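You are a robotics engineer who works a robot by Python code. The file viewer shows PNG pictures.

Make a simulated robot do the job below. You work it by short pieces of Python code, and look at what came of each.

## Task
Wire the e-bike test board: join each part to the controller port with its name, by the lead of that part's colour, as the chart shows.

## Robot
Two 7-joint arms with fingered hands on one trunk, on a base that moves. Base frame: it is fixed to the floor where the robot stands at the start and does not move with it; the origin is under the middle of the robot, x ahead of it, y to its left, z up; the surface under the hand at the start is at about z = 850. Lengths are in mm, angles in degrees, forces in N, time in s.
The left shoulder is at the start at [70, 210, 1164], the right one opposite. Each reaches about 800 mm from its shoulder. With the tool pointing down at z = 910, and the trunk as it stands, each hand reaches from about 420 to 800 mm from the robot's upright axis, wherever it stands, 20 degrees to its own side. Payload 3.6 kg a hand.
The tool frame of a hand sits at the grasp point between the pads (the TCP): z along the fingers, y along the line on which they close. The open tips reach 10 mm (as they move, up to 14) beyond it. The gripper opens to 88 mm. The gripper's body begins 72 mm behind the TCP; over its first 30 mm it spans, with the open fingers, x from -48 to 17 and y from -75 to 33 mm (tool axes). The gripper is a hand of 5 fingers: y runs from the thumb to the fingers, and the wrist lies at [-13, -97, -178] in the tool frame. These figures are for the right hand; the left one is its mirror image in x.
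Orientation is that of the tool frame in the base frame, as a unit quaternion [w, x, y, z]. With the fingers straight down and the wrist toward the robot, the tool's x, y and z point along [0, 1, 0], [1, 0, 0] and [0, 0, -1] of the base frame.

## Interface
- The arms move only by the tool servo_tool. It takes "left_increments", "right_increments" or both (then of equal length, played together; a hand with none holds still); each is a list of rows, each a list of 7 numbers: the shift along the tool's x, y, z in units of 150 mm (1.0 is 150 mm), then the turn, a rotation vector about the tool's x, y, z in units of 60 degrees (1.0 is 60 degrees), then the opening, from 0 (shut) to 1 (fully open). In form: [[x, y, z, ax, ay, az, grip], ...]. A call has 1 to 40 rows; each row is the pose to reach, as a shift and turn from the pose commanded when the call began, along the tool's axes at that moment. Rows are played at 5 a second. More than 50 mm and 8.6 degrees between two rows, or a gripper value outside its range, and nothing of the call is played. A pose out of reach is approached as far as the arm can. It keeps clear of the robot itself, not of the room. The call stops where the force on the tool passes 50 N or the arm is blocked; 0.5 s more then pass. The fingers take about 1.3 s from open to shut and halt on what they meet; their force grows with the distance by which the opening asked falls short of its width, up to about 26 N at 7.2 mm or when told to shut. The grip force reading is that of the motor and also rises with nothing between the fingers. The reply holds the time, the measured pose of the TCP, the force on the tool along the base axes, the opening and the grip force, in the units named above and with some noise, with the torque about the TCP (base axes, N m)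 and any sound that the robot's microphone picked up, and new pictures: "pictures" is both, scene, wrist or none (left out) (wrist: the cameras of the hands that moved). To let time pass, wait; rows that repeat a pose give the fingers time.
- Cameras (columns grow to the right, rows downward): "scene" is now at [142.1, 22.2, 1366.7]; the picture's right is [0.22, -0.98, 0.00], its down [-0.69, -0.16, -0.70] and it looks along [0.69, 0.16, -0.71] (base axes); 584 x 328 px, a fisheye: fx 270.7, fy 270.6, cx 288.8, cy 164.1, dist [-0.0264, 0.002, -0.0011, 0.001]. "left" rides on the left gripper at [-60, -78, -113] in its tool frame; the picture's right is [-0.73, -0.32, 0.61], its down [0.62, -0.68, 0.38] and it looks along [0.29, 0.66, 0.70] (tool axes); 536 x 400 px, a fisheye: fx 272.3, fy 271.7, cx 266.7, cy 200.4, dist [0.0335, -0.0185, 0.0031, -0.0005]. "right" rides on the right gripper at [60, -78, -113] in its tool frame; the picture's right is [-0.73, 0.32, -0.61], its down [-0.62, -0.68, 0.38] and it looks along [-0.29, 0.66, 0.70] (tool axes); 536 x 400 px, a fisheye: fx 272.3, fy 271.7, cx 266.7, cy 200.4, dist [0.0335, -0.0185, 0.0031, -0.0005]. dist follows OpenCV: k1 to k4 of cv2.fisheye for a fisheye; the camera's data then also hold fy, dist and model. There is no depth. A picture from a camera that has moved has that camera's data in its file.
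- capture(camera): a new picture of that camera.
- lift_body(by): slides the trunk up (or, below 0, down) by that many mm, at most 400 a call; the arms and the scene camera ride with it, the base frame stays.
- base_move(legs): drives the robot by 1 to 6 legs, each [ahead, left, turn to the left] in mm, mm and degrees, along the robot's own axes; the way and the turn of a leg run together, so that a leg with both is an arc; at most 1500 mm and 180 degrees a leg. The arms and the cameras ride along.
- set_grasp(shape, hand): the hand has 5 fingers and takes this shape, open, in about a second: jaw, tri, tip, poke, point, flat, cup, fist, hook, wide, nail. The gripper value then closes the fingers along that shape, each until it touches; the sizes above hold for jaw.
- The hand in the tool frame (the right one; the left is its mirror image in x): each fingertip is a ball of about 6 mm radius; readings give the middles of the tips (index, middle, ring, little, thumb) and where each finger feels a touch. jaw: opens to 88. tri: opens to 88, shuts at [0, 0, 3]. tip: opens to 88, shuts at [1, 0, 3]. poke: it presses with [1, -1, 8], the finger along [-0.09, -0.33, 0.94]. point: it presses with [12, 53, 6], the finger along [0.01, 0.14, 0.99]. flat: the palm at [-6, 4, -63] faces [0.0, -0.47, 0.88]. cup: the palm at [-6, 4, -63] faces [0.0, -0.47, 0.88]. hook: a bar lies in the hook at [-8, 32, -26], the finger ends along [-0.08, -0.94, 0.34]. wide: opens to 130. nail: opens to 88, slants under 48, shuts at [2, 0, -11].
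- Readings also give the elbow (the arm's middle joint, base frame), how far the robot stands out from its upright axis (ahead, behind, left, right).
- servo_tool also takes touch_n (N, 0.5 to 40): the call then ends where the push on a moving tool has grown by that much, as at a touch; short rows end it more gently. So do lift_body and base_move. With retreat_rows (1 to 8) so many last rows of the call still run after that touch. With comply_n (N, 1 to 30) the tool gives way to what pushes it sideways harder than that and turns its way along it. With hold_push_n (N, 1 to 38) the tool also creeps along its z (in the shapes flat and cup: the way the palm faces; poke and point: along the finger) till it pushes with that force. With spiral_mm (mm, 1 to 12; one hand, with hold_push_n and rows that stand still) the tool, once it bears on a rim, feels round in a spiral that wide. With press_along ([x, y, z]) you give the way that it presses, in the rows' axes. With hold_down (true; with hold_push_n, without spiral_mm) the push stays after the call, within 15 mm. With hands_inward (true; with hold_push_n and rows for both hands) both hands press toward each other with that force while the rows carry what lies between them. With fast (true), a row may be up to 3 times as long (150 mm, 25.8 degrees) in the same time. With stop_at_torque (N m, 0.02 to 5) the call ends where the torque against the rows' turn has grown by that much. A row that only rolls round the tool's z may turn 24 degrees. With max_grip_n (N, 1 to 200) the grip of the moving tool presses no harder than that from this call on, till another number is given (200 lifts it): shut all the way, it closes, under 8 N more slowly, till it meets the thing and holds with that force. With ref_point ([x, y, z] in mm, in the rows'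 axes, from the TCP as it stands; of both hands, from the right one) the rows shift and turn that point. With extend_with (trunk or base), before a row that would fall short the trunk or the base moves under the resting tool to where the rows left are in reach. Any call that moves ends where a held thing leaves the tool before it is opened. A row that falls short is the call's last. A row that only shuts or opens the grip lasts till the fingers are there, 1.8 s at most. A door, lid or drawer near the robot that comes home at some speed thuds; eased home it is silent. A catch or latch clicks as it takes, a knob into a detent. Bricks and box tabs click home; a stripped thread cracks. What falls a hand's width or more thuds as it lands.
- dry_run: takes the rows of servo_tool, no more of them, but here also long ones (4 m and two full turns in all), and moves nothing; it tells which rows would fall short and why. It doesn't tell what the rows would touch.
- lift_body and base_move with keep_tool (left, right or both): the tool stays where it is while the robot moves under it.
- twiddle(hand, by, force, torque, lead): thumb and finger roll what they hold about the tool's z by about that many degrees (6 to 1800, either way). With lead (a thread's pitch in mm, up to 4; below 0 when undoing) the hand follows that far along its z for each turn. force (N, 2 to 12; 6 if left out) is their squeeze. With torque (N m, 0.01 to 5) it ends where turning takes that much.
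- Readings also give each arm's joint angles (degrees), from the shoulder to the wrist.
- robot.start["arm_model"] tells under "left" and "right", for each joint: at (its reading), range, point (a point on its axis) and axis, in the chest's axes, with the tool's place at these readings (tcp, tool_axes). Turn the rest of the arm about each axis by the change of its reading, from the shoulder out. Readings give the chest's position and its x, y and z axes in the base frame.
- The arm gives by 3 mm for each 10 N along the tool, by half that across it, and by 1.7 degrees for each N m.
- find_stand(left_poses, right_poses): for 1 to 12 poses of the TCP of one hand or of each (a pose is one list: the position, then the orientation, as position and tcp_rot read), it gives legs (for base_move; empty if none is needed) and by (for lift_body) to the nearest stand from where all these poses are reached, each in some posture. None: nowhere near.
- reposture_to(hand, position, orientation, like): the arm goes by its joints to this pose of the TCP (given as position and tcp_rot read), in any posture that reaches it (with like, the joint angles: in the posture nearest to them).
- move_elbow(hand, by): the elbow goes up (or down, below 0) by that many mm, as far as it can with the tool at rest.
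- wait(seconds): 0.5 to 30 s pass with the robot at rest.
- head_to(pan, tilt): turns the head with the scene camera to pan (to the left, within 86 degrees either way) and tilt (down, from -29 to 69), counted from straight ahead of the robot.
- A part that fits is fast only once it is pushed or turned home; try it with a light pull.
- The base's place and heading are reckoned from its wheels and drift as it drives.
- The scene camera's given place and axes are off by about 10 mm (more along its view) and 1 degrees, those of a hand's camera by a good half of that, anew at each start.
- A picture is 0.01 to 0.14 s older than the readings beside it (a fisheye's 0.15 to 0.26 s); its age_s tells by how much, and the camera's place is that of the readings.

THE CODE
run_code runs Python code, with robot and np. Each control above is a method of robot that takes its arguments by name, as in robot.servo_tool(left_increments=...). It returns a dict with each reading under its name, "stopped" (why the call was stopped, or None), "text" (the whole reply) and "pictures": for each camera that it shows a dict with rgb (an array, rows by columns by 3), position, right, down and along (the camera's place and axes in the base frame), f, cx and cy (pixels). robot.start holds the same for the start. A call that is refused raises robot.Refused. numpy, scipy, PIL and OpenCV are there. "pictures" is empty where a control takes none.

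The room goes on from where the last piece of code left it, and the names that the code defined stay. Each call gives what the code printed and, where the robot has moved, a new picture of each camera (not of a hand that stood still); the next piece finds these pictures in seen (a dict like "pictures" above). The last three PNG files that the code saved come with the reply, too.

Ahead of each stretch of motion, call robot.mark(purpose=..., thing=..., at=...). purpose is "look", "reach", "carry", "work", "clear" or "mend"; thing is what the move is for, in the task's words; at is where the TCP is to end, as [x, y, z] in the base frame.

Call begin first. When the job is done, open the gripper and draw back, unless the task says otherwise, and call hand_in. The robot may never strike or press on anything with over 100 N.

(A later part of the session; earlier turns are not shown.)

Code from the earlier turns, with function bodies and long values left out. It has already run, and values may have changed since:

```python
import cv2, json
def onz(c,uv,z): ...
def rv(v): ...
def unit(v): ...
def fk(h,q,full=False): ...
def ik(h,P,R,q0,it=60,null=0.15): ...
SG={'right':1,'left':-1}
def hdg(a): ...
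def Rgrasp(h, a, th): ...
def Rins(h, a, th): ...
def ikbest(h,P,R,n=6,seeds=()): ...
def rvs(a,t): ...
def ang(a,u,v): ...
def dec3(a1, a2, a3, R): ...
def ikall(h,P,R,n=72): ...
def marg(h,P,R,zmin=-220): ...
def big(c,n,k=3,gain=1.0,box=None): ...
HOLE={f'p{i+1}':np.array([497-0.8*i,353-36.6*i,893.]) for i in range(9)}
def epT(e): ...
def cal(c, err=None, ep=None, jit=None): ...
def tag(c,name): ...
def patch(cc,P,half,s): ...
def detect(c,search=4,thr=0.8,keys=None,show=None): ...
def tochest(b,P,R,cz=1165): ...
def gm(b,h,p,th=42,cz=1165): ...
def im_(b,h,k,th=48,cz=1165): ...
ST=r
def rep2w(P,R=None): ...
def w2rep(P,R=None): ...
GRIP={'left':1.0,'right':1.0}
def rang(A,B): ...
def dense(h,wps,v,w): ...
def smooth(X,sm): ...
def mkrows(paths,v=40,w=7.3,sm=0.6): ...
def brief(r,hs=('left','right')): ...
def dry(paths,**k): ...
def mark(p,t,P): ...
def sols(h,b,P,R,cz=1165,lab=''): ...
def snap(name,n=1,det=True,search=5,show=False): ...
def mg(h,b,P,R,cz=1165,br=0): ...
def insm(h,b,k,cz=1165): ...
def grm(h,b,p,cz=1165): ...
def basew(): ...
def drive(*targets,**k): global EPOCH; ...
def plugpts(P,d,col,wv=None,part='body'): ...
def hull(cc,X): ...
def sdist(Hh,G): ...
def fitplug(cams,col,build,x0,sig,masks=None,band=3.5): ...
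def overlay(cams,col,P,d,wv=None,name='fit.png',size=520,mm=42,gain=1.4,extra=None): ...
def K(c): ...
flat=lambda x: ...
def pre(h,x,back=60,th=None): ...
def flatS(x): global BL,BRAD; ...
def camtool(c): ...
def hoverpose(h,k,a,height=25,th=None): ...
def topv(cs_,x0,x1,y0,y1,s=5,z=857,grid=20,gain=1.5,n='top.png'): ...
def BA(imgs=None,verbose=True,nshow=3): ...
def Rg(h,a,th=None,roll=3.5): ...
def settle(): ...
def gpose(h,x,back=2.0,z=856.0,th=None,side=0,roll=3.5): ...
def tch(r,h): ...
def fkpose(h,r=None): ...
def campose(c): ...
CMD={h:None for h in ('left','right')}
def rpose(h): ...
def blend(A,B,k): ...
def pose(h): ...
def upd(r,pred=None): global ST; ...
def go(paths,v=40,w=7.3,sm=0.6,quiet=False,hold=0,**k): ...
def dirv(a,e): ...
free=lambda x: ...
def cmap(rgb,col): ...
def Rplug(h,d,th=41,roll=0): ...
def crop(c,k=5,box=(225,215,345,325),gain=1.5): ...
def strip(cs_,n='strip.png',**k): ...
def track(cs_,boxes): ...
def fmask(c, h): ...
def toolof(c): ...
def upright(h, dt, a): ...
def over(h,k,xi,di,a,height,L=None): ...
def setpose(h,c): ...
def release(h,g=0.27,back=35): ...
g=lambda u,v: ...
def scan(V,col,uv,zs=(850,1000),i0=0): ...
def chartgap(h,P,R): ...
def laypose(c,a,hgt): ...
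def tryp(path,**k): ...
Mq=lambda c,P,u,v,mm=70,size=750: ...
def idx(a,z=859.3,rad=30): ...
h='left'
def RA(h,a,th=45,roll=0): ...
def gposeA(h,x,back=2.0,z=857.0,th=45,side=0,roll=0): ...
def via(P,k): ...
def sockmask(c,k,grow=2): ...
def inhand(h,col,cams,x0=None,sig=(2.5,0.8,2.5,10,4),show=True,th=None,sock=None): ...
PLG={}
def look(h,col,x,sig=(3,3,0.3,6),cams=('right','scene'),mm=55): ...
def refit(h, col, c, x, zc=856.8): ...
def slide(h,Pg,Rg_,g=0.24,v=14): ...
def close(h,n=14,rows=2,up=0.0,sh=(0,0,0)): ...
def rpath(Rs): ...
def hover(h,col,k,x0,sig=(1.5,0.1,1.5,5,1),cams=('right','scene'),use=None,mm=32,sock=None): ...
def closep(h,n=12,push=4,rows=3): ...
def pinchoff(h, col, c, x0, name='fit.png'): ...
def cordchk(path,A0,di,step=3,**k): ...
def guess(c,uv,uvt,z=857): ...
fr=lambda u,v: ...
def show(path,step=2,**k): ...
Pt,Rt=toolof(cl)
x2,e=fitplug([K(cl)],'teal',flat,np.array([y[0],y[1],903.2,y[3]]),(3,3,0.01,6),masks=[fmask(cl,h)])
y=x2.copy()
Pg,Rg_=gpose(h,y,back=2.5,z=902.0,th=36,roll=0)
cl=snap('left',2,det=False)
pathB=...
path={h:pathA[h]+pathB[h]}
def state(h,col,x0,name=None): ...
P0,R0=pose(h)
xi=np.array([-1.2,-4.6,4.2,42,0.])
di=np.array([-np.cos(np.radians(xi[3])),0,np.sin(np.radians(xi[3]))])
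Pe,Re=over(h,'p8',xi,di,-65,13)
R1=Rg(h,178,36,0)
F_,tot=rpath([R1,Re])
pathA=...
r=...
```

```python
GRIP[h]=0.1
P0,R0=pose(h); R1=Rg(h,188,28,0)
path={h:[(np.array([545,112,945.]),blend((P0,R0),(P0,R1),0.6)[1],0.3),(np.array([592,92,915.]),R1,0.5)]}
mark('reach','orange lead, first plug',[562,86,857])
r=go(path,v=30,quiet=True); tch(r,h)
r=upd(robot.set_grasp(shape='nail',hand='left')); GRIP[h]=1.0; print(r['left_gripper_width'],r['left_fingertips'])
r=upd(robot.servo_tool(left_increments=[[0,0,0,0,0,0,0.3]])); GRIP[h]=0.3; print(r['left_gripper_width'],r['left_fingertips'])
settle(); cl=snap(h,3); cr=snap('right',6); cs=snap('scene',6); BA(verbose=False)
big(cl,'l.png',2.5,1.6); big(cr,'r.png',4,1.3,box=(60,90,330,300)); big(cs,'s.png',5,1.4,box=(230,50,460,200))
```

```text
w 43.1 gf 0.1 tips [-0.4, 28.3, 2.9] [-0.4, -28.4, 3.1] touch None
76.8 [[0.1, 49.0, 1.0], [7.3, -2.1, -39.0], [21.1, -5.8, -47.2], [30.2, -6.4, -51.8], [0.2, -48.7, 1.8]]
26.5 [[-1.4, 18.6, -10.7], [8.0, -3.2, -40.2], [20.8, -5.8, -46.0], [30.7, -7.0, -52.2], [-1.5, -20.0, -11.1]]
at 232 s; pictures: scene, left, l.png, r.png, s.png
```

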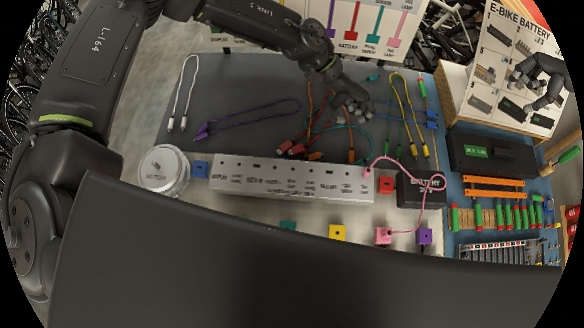

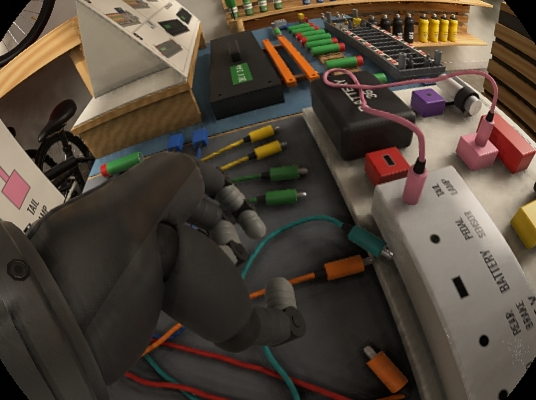

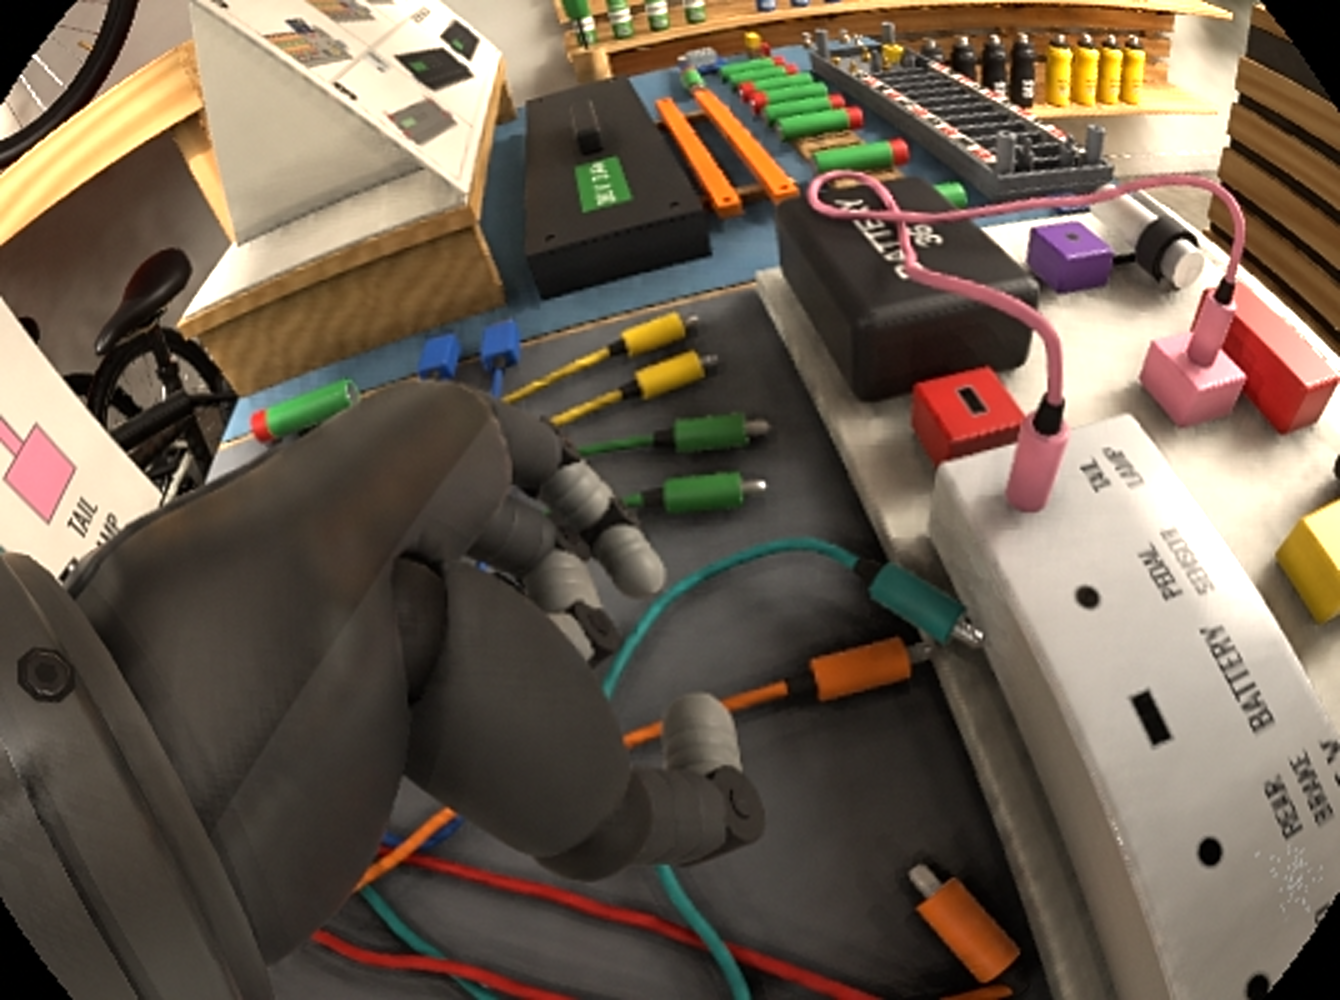

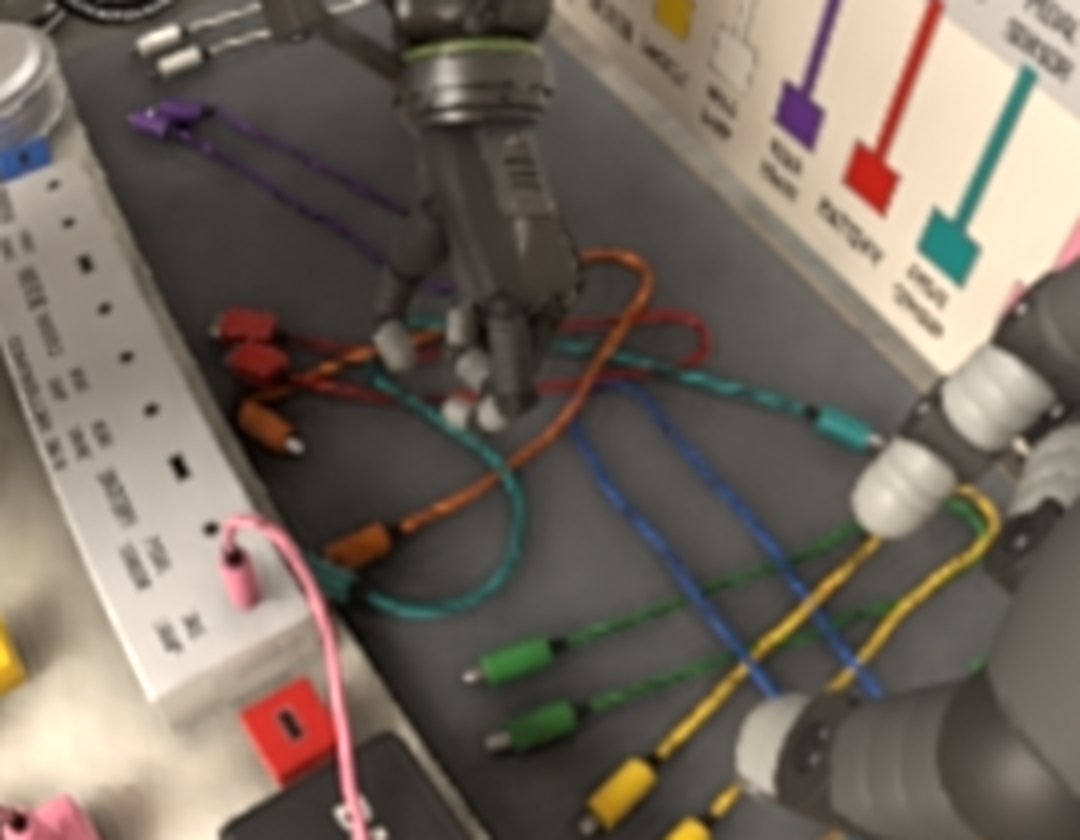

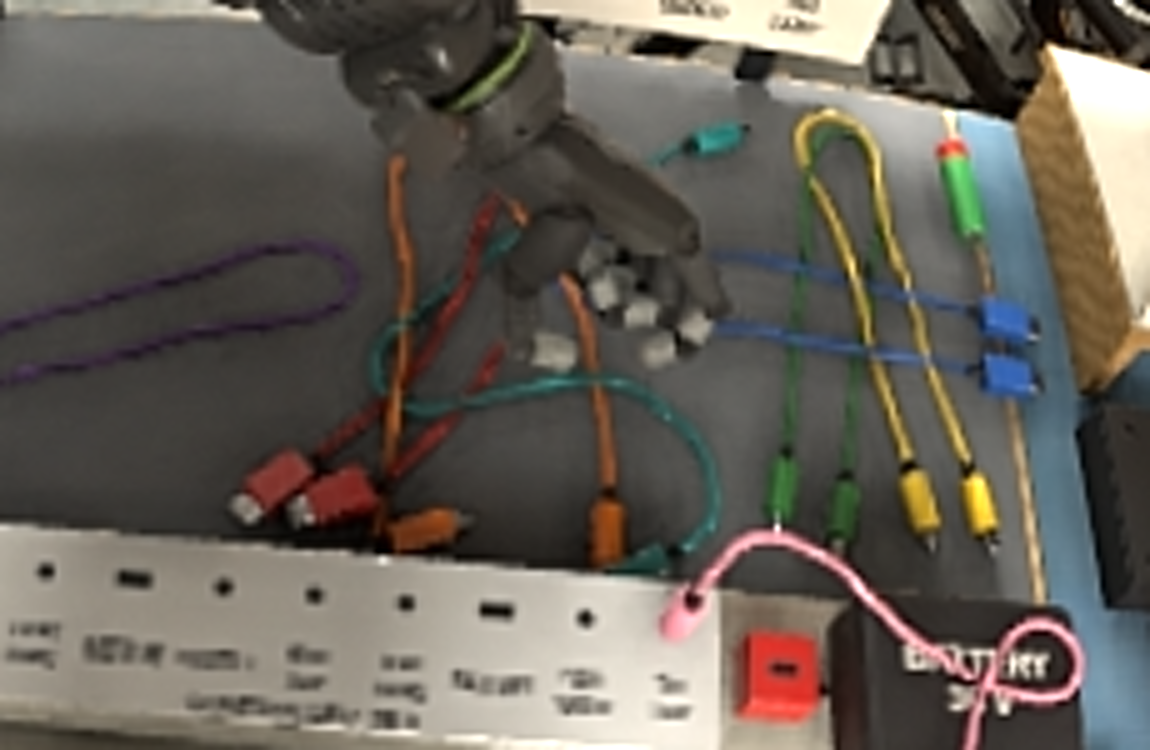

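```python
V=[K(cl),K(cr),K(cs)]
fl=lambda u,v:[u/2.5-0.3,v/2.5-0.3]
for u,v in [(850,560),(825,547),(790,541),(750,547),(700,570),(660,605),(630,650),(612,685)]:
    X,s=scan(V[:2],'teal',fl(u,v),zs=(851,890)); X3,s3=scan([V[0],V[2]],'teal',fl(u,v),zs=(851,890)); print((u,v),X,round(s,3),X3,round(s3,3))
g=guess(cl,fl(917,603),fl(978,637),866); g[2]=866
xf,e=fitplug(V[:2],'teal',free,np.r_[g,0],(5,5,5,15,10)); print('T1',xf,e)
for k,a,b in [(('orange',1),(860,670),(930,650)),(('orange',0),(967,930),(915,870)),(('green',0),(703,493),(762,485)),(('green',1),(710,433),(765,427))]:
    x,e=fitplug(V[:1],k[0],flat,guess(cl,fl(*a),fl(*b)),(3,3,0.02,8)); PLG[k]=x; print(k,x,round(e,2))
topv([cl,cr],500,700,-30,170,s=3.5,z=856,grid=20)
```

```text
(850, 560) [536.66  46.72 867.  ] 0.098 [536.8   47.03 867.5 ] 0.072
(825, 547) [542.6   39.53 867.5 ] 0.117 [542.71  39.86 868.  ] 0.097
(790, 541) [552.27  32.31 866.  ] 0.136 [552.36  32.66 866.5 ] 0.117
(750, 547) [565.11  28.   863.  ] 0.109 [565.79  32.63 869.5 ] 0.095
(700, 570) [583.31  28.3  858.5 ] 0.105 [583.48  47.73 886.5 ] 0.097
(660, 605) [599.49  35.64 855.5 ] 0.094 [599.45  35.97 856.  ] 0.094
(630, 650) [612.72  48.37 853.5 ] 0.093 [612.    51.23 858.5 ] 0.098
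(612, 685) [615.68  73.28 880.5 ] 0.133 [620.04  61.13 857.  ] 0.081
T1 [523.2   68.02 867.17 122.98   0.71] 0.2447623474186258
('orange', 1) [545.05  78.93 856.8  176.66] 0.13
('orange', 0) [542.31 162.59 856.8  291.64] 0.17
('green', 0) [573.93  -6.85 856.8  165.74] 0.11
('green', 1) [563.91 -36.68 856.8  164.34] 0.11
at 232 s; pictures: top.png
```

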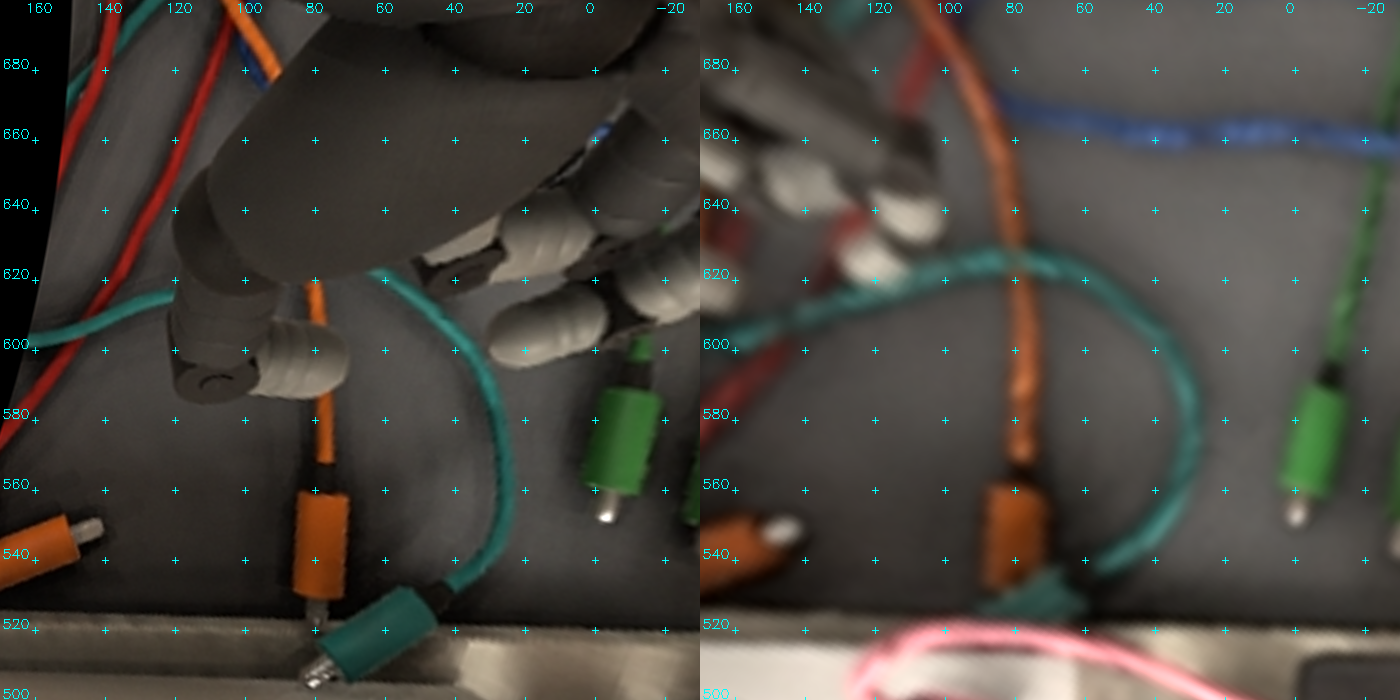

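```python
NP=np.array([1.4,-0.7,-11.0])   # nail pinch point, x times SG
def npose(h,c,a,th,side=0,roll=0):
    R=Rg(h,a,th,roll); return np.array(c,float)+side*R[:,1]-R@(NP*[SG[h],1,1]),R
Pc,Rc=npose(h,[552.5,32.3,865.0],151,15)
P0,R0=pose(h)
path={h:[(Pc+[14,10,32],blend((P0,R0),(Pc,Rc),0.85)[1],0.22),(Pc+[2,-1,12],Rc,0.18),(Pc,Rc,0.18)]}
if tryp(path,v=20):
    mark('mend','teal lead, cord behind the dropped plug',Pc)
    r=go(path,v=18,touch_n=4); tch(r,h); settle()
    cl=snap(h,2); cr=snap('right',5); BA(verbose=False); Pt,Rt=toolof(cl); print(Pt,Pc)
    overlay([K(cl),K(cr)],None,np.array([552.5,32.3,866.0]),None,mm=45,size=560,gain=1.7,extra=[Pt+Rt@np.array(ST[h+'_fingertips'][i]) for i in (0,4)]+[np.array([552.5,32.3,866.0])])
```

```text
9 rows every row is in reach
t 237.2 stopped: None | base [175.3, 196.6, -9.8] chest z 1218.9
  >> left joints allow a turn about the tool's z of [40.0, -40.0]
  left [550.85  32.35 854.04] F [-0.6, -1.0, -0.1] w 16.5 gf 0.0 q [  86    2 -124   74  -35   44  115]
   w 16.5 gf 0.0 tips [-1.4, 13.2, -10.3] [-1.9, -15.0, -10.9] touch None
[549.62  33.65 854.68] [550.85  32.41 854.01]
at 238 s; pictures: scene, left, fit.png
```

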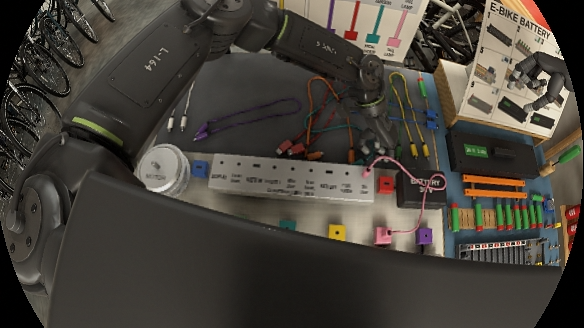

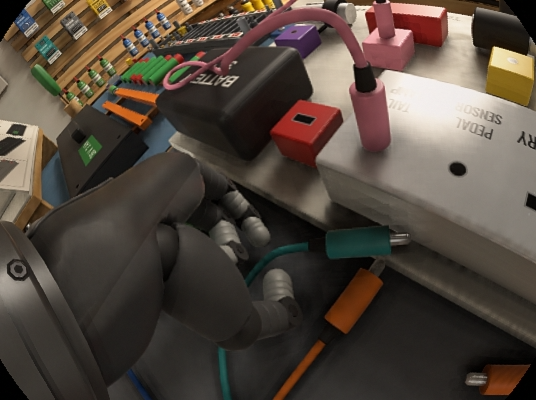

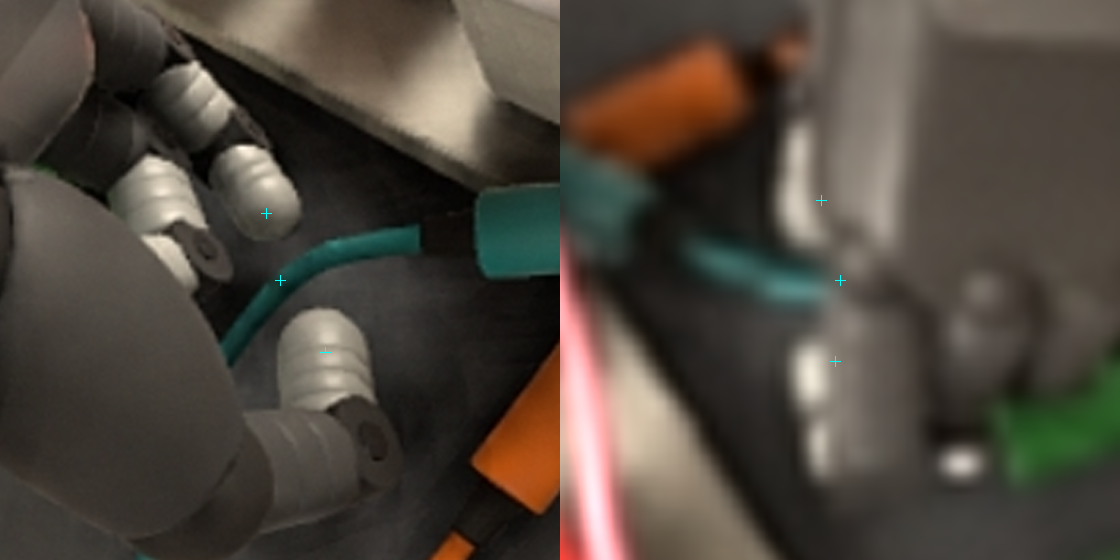

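```python
r=close(h,n=6,rows=1)
P0,R0=pose(h); P1,R1=npose(h,[652,40,866],208,15)
path={h:[(P0+[8,-3,9],blend((P0,R0),(P1,R1),0.1)[1],0),(np.array([600,28,868.]),blend((P0,R0),(P1,R1),0.55)[1],0),(P1+[-6,0,6],R1,0),(P1,R1,0)]}
if tryp(path,v=20,w=6):
    r=go(path,v=18,w=6); tch(r,h); settle()
    cl=snap(h,2); cr=snap('right',5); BA(verbose=False); big(cr,'r.png',4,1.3,box=(60,90,330,300)); big(cl,'l.png',2.5,1.6,box=(170,120,536,400))
```

```text
w 0.0 gf 6.1 tips [-3.1, 3.7, -9.8] [-1.2, -9.5, -11.7] touch None
   F [-0.4, 0.0, 0.7] None
13 rows every row is in reach
t 242.1 stopped: None | base [175.3, 196.6, -9.8] chest z 1216.7
  >> left joints allow a turn about the tool's z of [70.0, 0.0]
  left [651.21  38.88 855.07] F [-0.5, -0.1, 0.0] w 0.0 gf 5.8 q [  98    4 -142   84  -25    2  156]
   w 0.0 gf 5.8 tips [-3.1, 3.7, -9.8] [-1.2, -9.5, -11.7] touch None
at 243 s; pictures: scene, left, r.png, l.png
```

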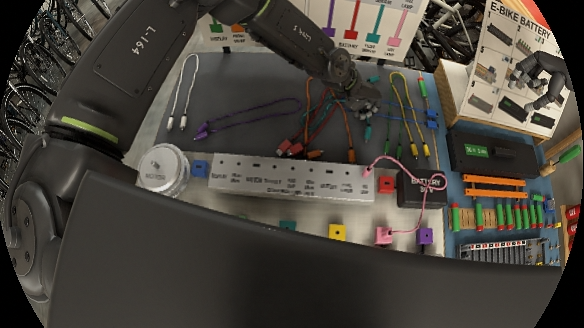

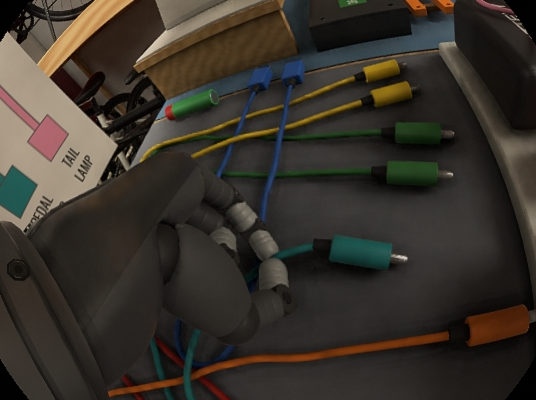

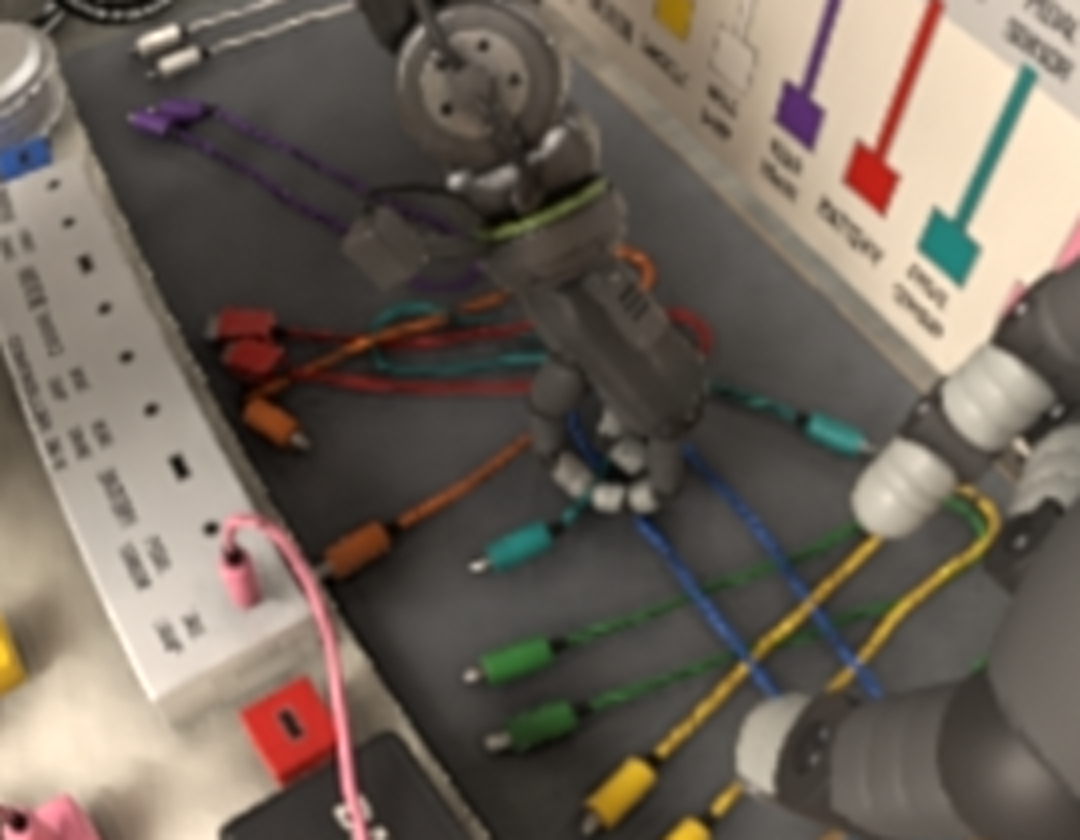

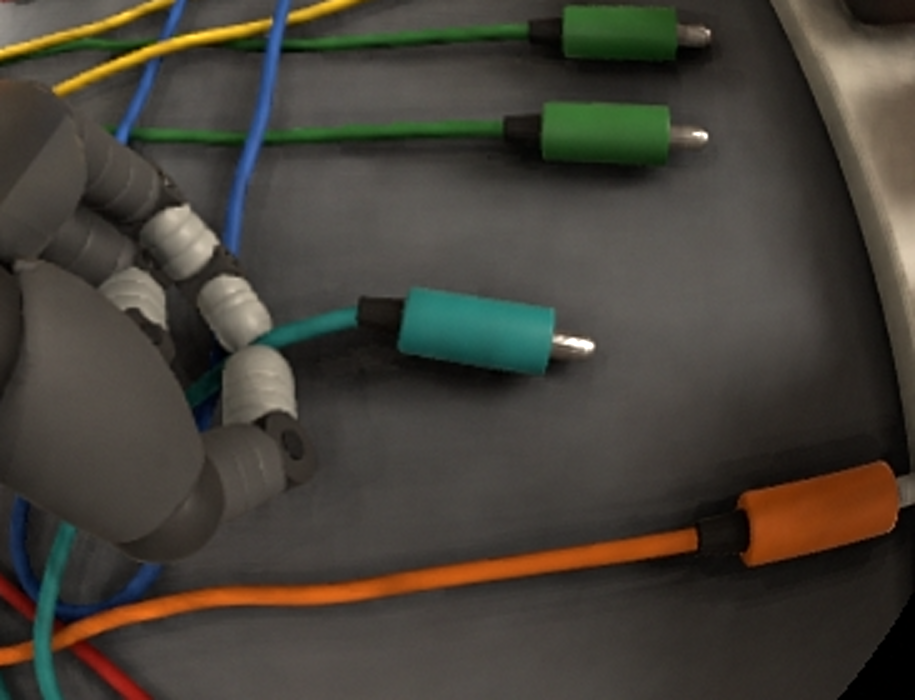

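```python
g=guess(cl,[360,252],[406,259],864); g[2]=864
xf,e=fitplug([K(cl),K(cr)],'teal',free,np.r_[g,0],(5,5,5,15,10)); print('T1',xf,e)
P0,R0=pose(h); dz=min(6,xf[2]-856.8); R1=Rg(h,213,15,0)
r=go({h:[(P0+[0,0,-dz],R1,0)]},v=6,quiet=True)
r=upd(robot.servo_tool(left_increments=[[0,0,0,0,0,0,0.27]])); GRIP[h]=0.27; tch(r,h); settle()
cl=snap(h,2); cr=snap('right',5); BA(verbose=False)
m=cmap(cl['rgb'],'teal'); m2=cv2.erode(m,np.ones((11,11),np.uint8)); v,u=np.unravel_index(m2.argmax(),m2.shape); print(u,v)
p=onz(K(cl),[u,v],857)[0]
xf,e=fitplug([K(cl),K(cr)],'teal',free,np.array([p[0],p[1],857,xf[3],0]),(5,5,3,15,10)); print('T1',xf,e)
overlay([K(cl),K(cr)],'teal',*free(xf),mm=70,size=500,gain=1.6)
```

```text
T1 [606.42  38.27 859.84 162.72   6.97] 0.14224626305833987
   w 24.0 gf 0.0 tips [-2.3, 18.8, -9.9] [-1.4, -19.4, -11.4] touch None
30 168
T1 [1458.41 -156.53  854.91  150.54  -63.12] 0.6103075268556306
at 246 s; pictures: scene, left, fit.png
```

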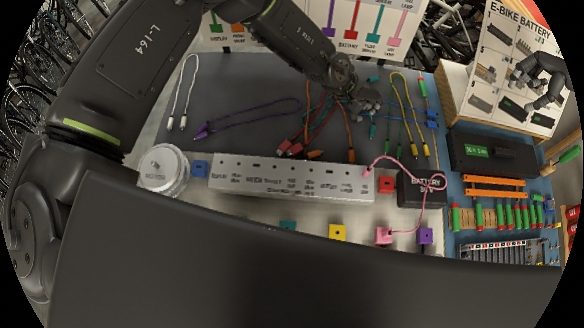

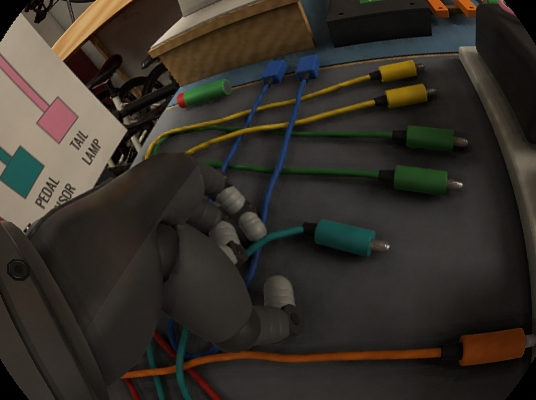

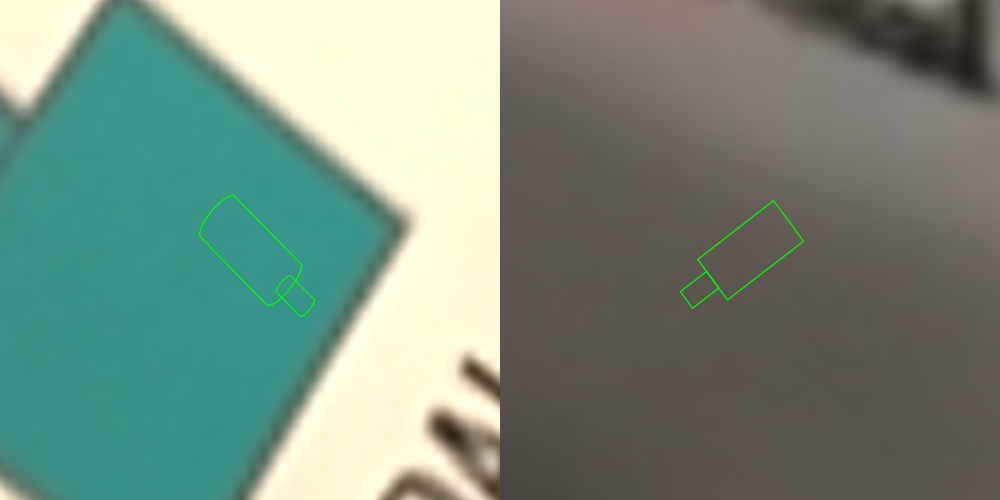

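```python
x,e=fitplug([K(cl),K(cr)],'teal',flat,guess(cl,[345,239],[390,247]),(3,3,0.02,8)); print(x,e)
y=refit(h,'teal',cl,x)
P0,R0=pose(h); Pg,Rg_=npose(h,np.r_[y[:2],855.3]-2.0*hdg(y[3]),y[3],23)
F_,tot=rpath([R0,Rg_])
path={h:[(P0+[-8,-2,8],F_(0.25),0.27),(Pg-hdg(y[3])*14+[0,0,12],F_(0.95),0.265),(Pg+[0,0,6],Rg_,0.26),(Pg,Rg_,0.26)]}
if tryp(path,v=14):
    mark('mend','teal lead, dropped plug',Pg)
    r=go(path,v=12,sm=0.3,touch_n=2.5); tch(r,h); settle(); print(Pg)
    cl=snap(h,2); cr=snap('right',5); BA(verbose=False); Pt,Rt=toolof(cl)
    overlay([K(cl),K(cr)],'teal',*flat(x),mm=45,size=560,gain=1.7,extra=[Pt+Rt@np.array(ST[h+'_fingertips'][i]) for i in (0,4)])
```

```text
[616.03  27.54 856.77 164.95] 0.1727460493635695
refit [615.9   27.91 857.45 164.98] 0.179 -> [616.27  26.84 856.8  164.98]
11 rows every row is in reach
t 248.5 stopped: None | base [175.3, 196.6, -9.8] chest z 1216.8
  >> left_touch [[2.1, 13.8, -4.4], None, None, None, [2.7, -20.2, -5.9]]
  >> left joints allow a turn about the tool's z of [20.0, -40.0]
  left [615.3   26.61 845.1 ] F [-0.4, -0.1, 2.9] w 24.1 gf 0.0 q [  79   -1 -119   51  -30   56  117]
   w 24.1 gf 0.0 tips [-1.3, 17.3, -11.2] [-1.1, -18.0, -11.6] touch [[2.1, 13.8, -4.4], None, None, None, [2.7, -20.2, -5.9]]
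[615.11  26.43 844.63]
at 249 s; pictures: scene, left, fit.png
```

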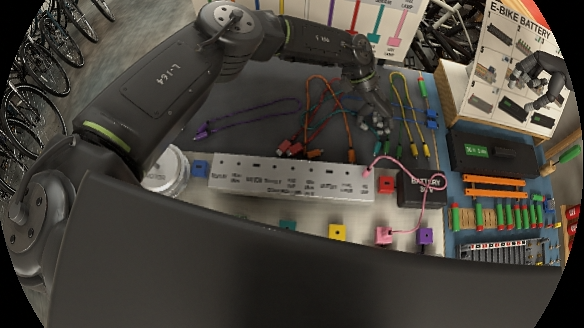

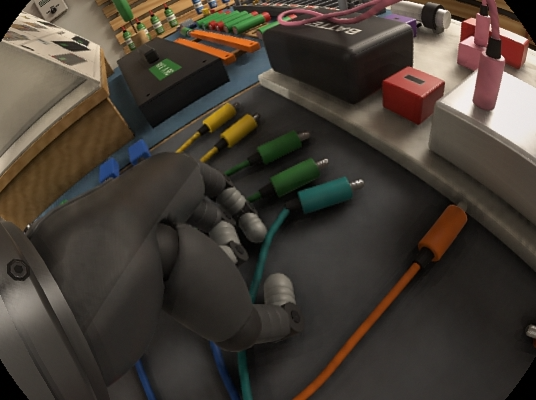

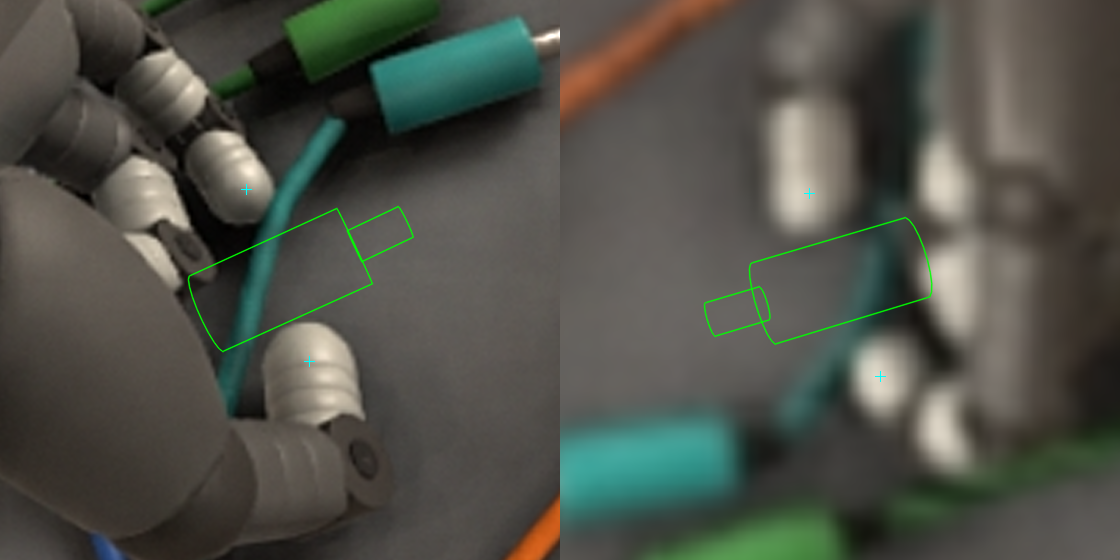

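```python
x,e=fitplug([K(cl),K(cr)],'teal',flat,guess(cl,[325,196],[362,184]),(3,3,0.02,8)); print(x,e)
xg,e=fitplug([K(cl)],'green',flat,guess(cl,[295,178],[327,160]),(3,3,0.02,8)); print(xg,e)
P0,R0=pose(h)
r=go({h:[(P0+[1,2,1.2],R0,0.26),(P0+[7,21,1.2],Rg(h,175,23,0),0.26)]},v=8,sm=0.3,touch_n=4); tch(r,h); settle()
cl=snap(h,2); cr=snap('right',5); BA(verbose=False)
big(cr,'r.png',5,1.3,box=(120,150,300,290)); big(cl,'l.png',2.5,1.6,box=(170,120,536,400))
```

```text
[569.55  16.79 856.84 156.14] 0.15091374656649414
[572.63  -6.37 856.8  167.82] 0.13067625019201892
t 250.9 stopped: None | base [175.3, 196.6, -9.8] chest z 1216.7
  >> left_touch [[2.3, 14.2, -4.9], None, None, None, [2.6, -17.6, -5.1]]
  >> left joints allow a turn about the tool's z of [30.0, -40.0]
  left [622.48  47.17 846.07] F [0.3, 0.2, 1.0] w 23.1 gf 0.1 q [  82    7 -121   63  -29   45  124]
   w 23.1 gf 0.1 tips [-1.8, 16.7, -10.5] [-2.5, -17.9, -10.8] touch [[2.3, 14.2, -4.9], None, None, None, [2.6, -17.6, -5.1]]
at 252 s; pictures: scene, left, r.png, l.png
```

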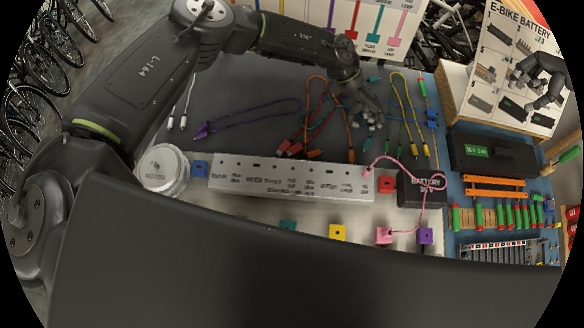

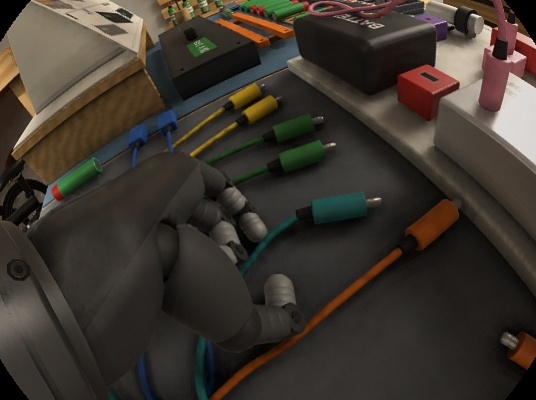

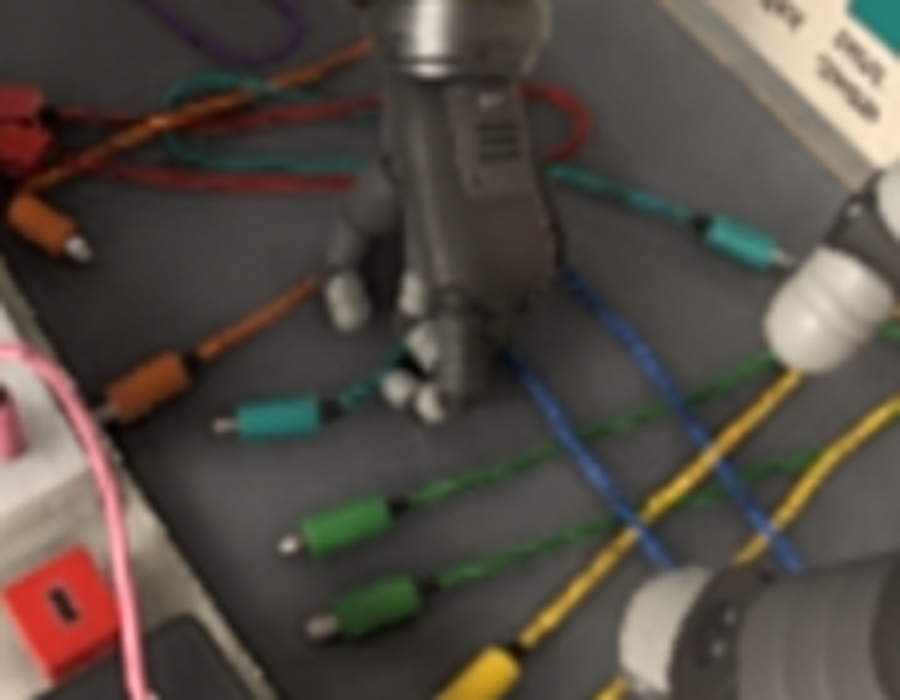

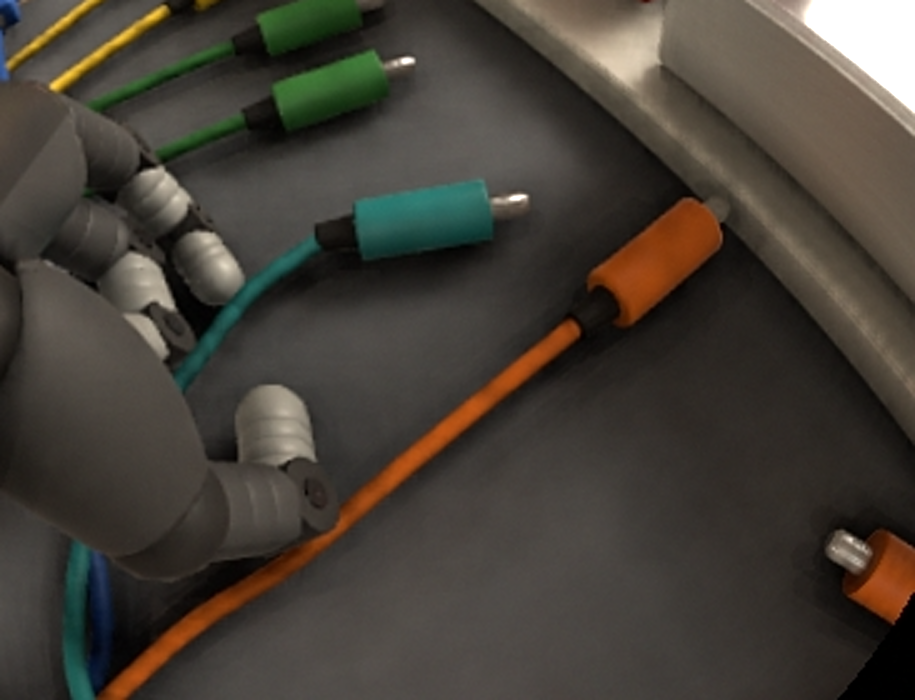

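```python
x,e=fitplug([K(cl),K(cr)],'teal',flat,guess(cl,[339,208],[381,201]),(3,3,0.02,8)); print(x,e)
y=refit(h,'teal',cl,x)
P0,R0=pose(h); Pg,Rg_=npose(h,np.r_[y[:2],857.0]-2.0*hdg(y[3]),y[3]+5,12,side=-2)
F_,tot=rpath([R0,Rg_]); print(P0+R0@[-1.4,-0.7,-11],Pg+Rg_@[-1.4,-0.7,-11])
path={h:[(P0*0.6+Pg*0.4+[0,0,1],F_(0.7),0.265),(Pg,Rg_,0.26)]}
if tryp(path,v=12):
    r=go(path,v=11,sm=0.3,touch_n=3); tch(r,h); settle(); print(Pg)
    cl=snap(h,2); cr=snap('right',5); BA(verbose=False); Pt,Rt=toolof(cl)
    overlay([K(cl),K(cr)],'teal',*flat(x),mm=45,size=560,gain=1.7,extra=[Pt+Rt@np.array(ST[h+'_fingertips'][i]) for i in (0,4)])
```

```text
[577.4   41.37 856.81 154.49] 0.16107354696926407
refit [577.67  41.83 857.64 154.51] 0.163 -> [579.12  42.12 856.8  154.51]
[625.6   47.3  856.39] [581.62  43.13 857.  ]
7 rows every row is in reach
t 253.9 stopped: None | base [175.3, 196.6, -9.8] chest z 1215.6
  >> left joints allow a turn about the tool's z of [40.0, -30.0]
  left [580.5   43.17 846.08] F [0.0, -0.5, 0.5] w 23.1 gf 0.1 q [  85    7 -122   77  -40   38  120]
   w 23.1 gf 0.1 tips [-1.8, 16.7, -10.5] [-1.6, -17.7, -11.9] touch None
[580.52  42.8  845.95]
at 255 s; pictures: scene, left, fit.png
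```

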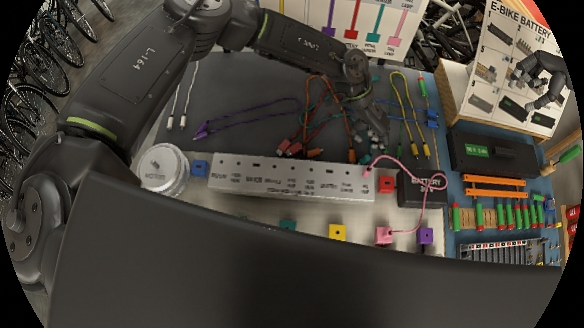

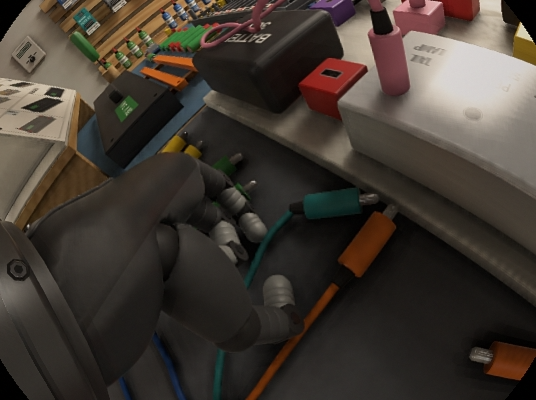

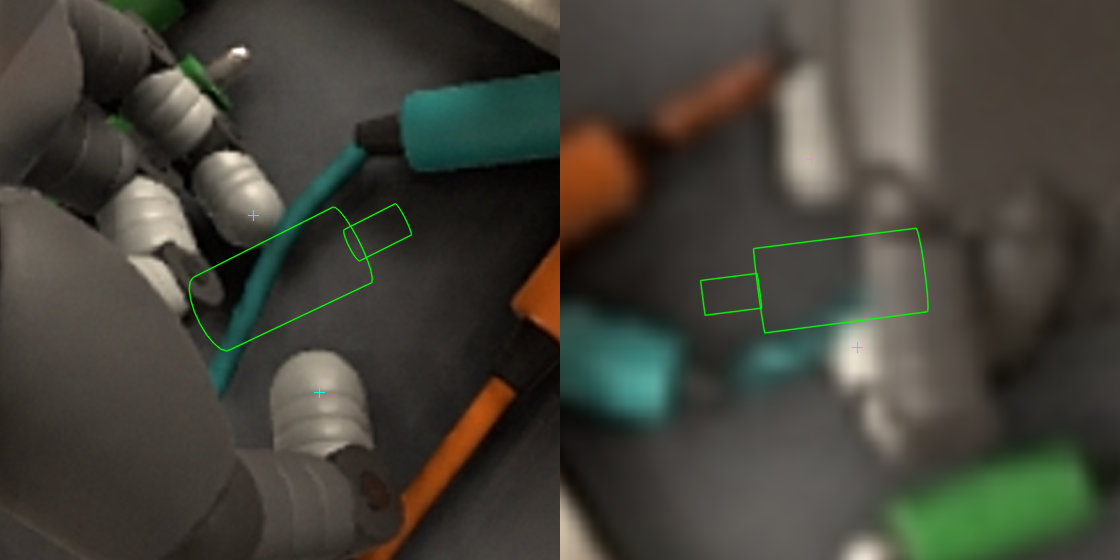

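```python
P0,R0=pose(h); P1,R1=npose(h,[630,52,857.0],175,14)
P2,R2=npose(h,[612,42,884.0],165,20)
path={h:[(P1,R1,0.26),(P1+[2,-5,6],R1,0.27),(P1+[0,-7,20],R1,0.27),(P2,R2,0.27)]}
if tryp(path,v=12):
    r=go(path,v=12,sm=0.3); settle()
    cl=snap(h,2); cr=snap('right',5); BA(verbose=False)
    big(cr,'r.png',5,1.3,box=(120,150,300,290)); big(cl,'l.png',2.5,1.6,box=(170,120,536,400))
```

```text
11 rows every row is in reach
t 256.8 stopped: None | base [175.3, 196.6, -9.8] chest z 1215.6
  >> left joints allow a turn about the tool's z of [30.0, -40.0]
  left [609.34  41.65 873.13] F [-0.3, -0.2, -0.8] w 23.9 gf 0.1 q [  85    6 -119   67  -34   49  122]
at 257 s; pictures: scene, left, r.png, l.png
```

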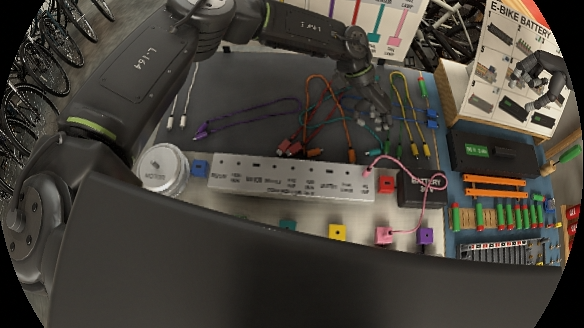

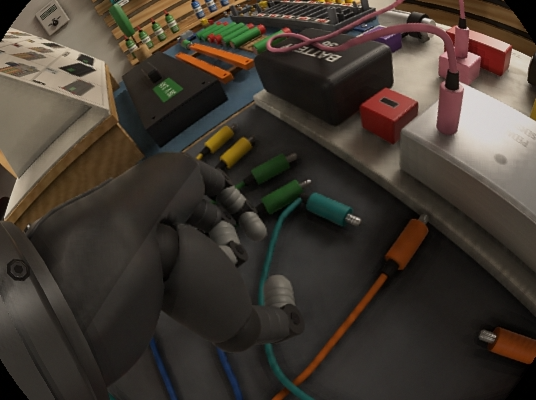

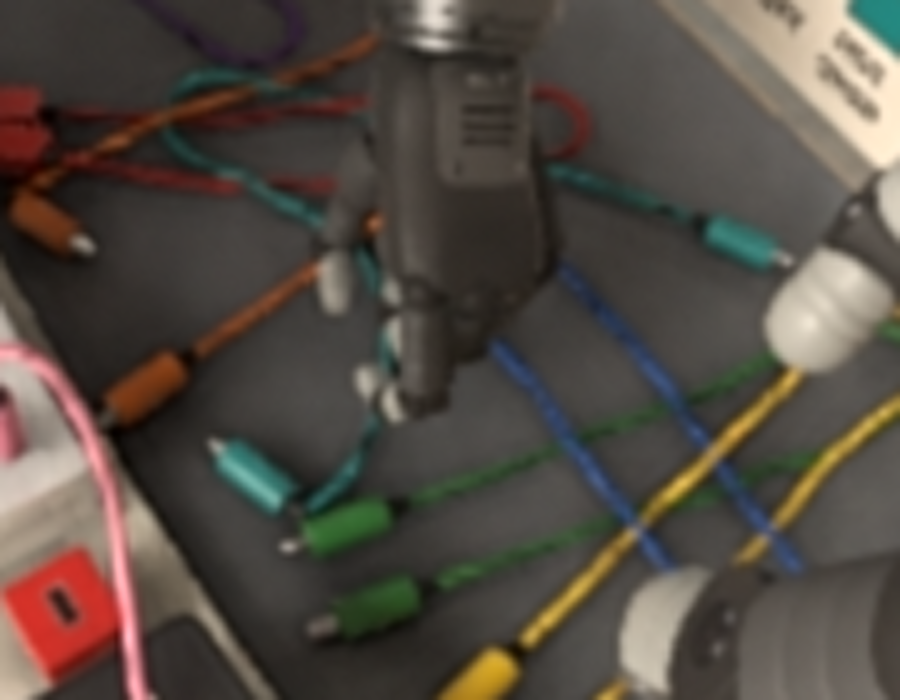

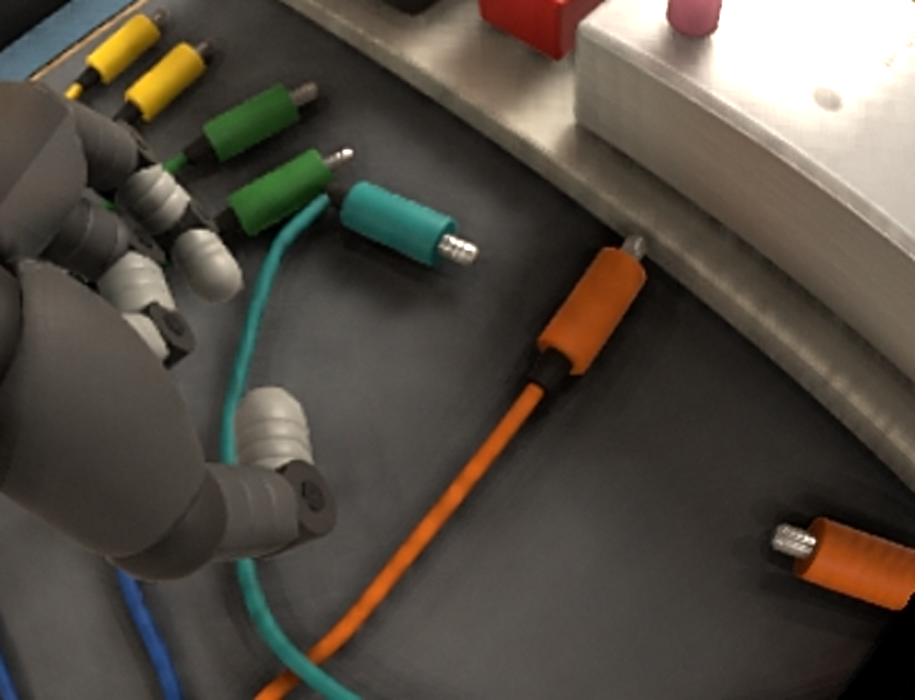

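```python
x,e=fitplug([K(cl),K(cr)],'teal',flat,guess(cl,[329,209],[360,221]),(3,3,0.02,8)); print(x,e)
y=refit(h,'teal',cl,x)
P0,R0=pose(h)
for a,th in ((y[3],12),(y[3]+10,12),(y[3]+10,20)):
    Pg,Rg_=npose(h,np.r_[y[:2],856]-1.0*hdg(y[3]),a,th); sols(h,basew(),Pg,Rg_,1217,lab='B %d %d'%(a,th))
    tryp({h:[(Pg+[0,0,25],Rg_,0.26),(Pg,Rg_,0.26)]})
sols(h,basew(),np.r_[y[:2],859],Rins(h,y[3],25),1217,lab='A')
topv([cl],510,640,-30,100,s=4,z=856,grid=20)
```

```text
[558.25  26.81 856.8  104.96] 0.1563463428499036
refit [558.72  27.61 858.21 105.02] 0.169 -> [560.32  26.14 856.8  105.02]
B 105 12
12 rows every row is in reach
B 115 12
10 rows every row is in reach
B 115 20
10 rows left hand would fall short: row 9, 10 (row 9: joint 2, 3, 6 at its end (1 is at the shoulder); short by 8.0 mm and 1.0 degrees; the last pose is in reach with the trunk moved by -50.0 mm; with extend_
A
at 257 s; pictures: scene, top.png
```

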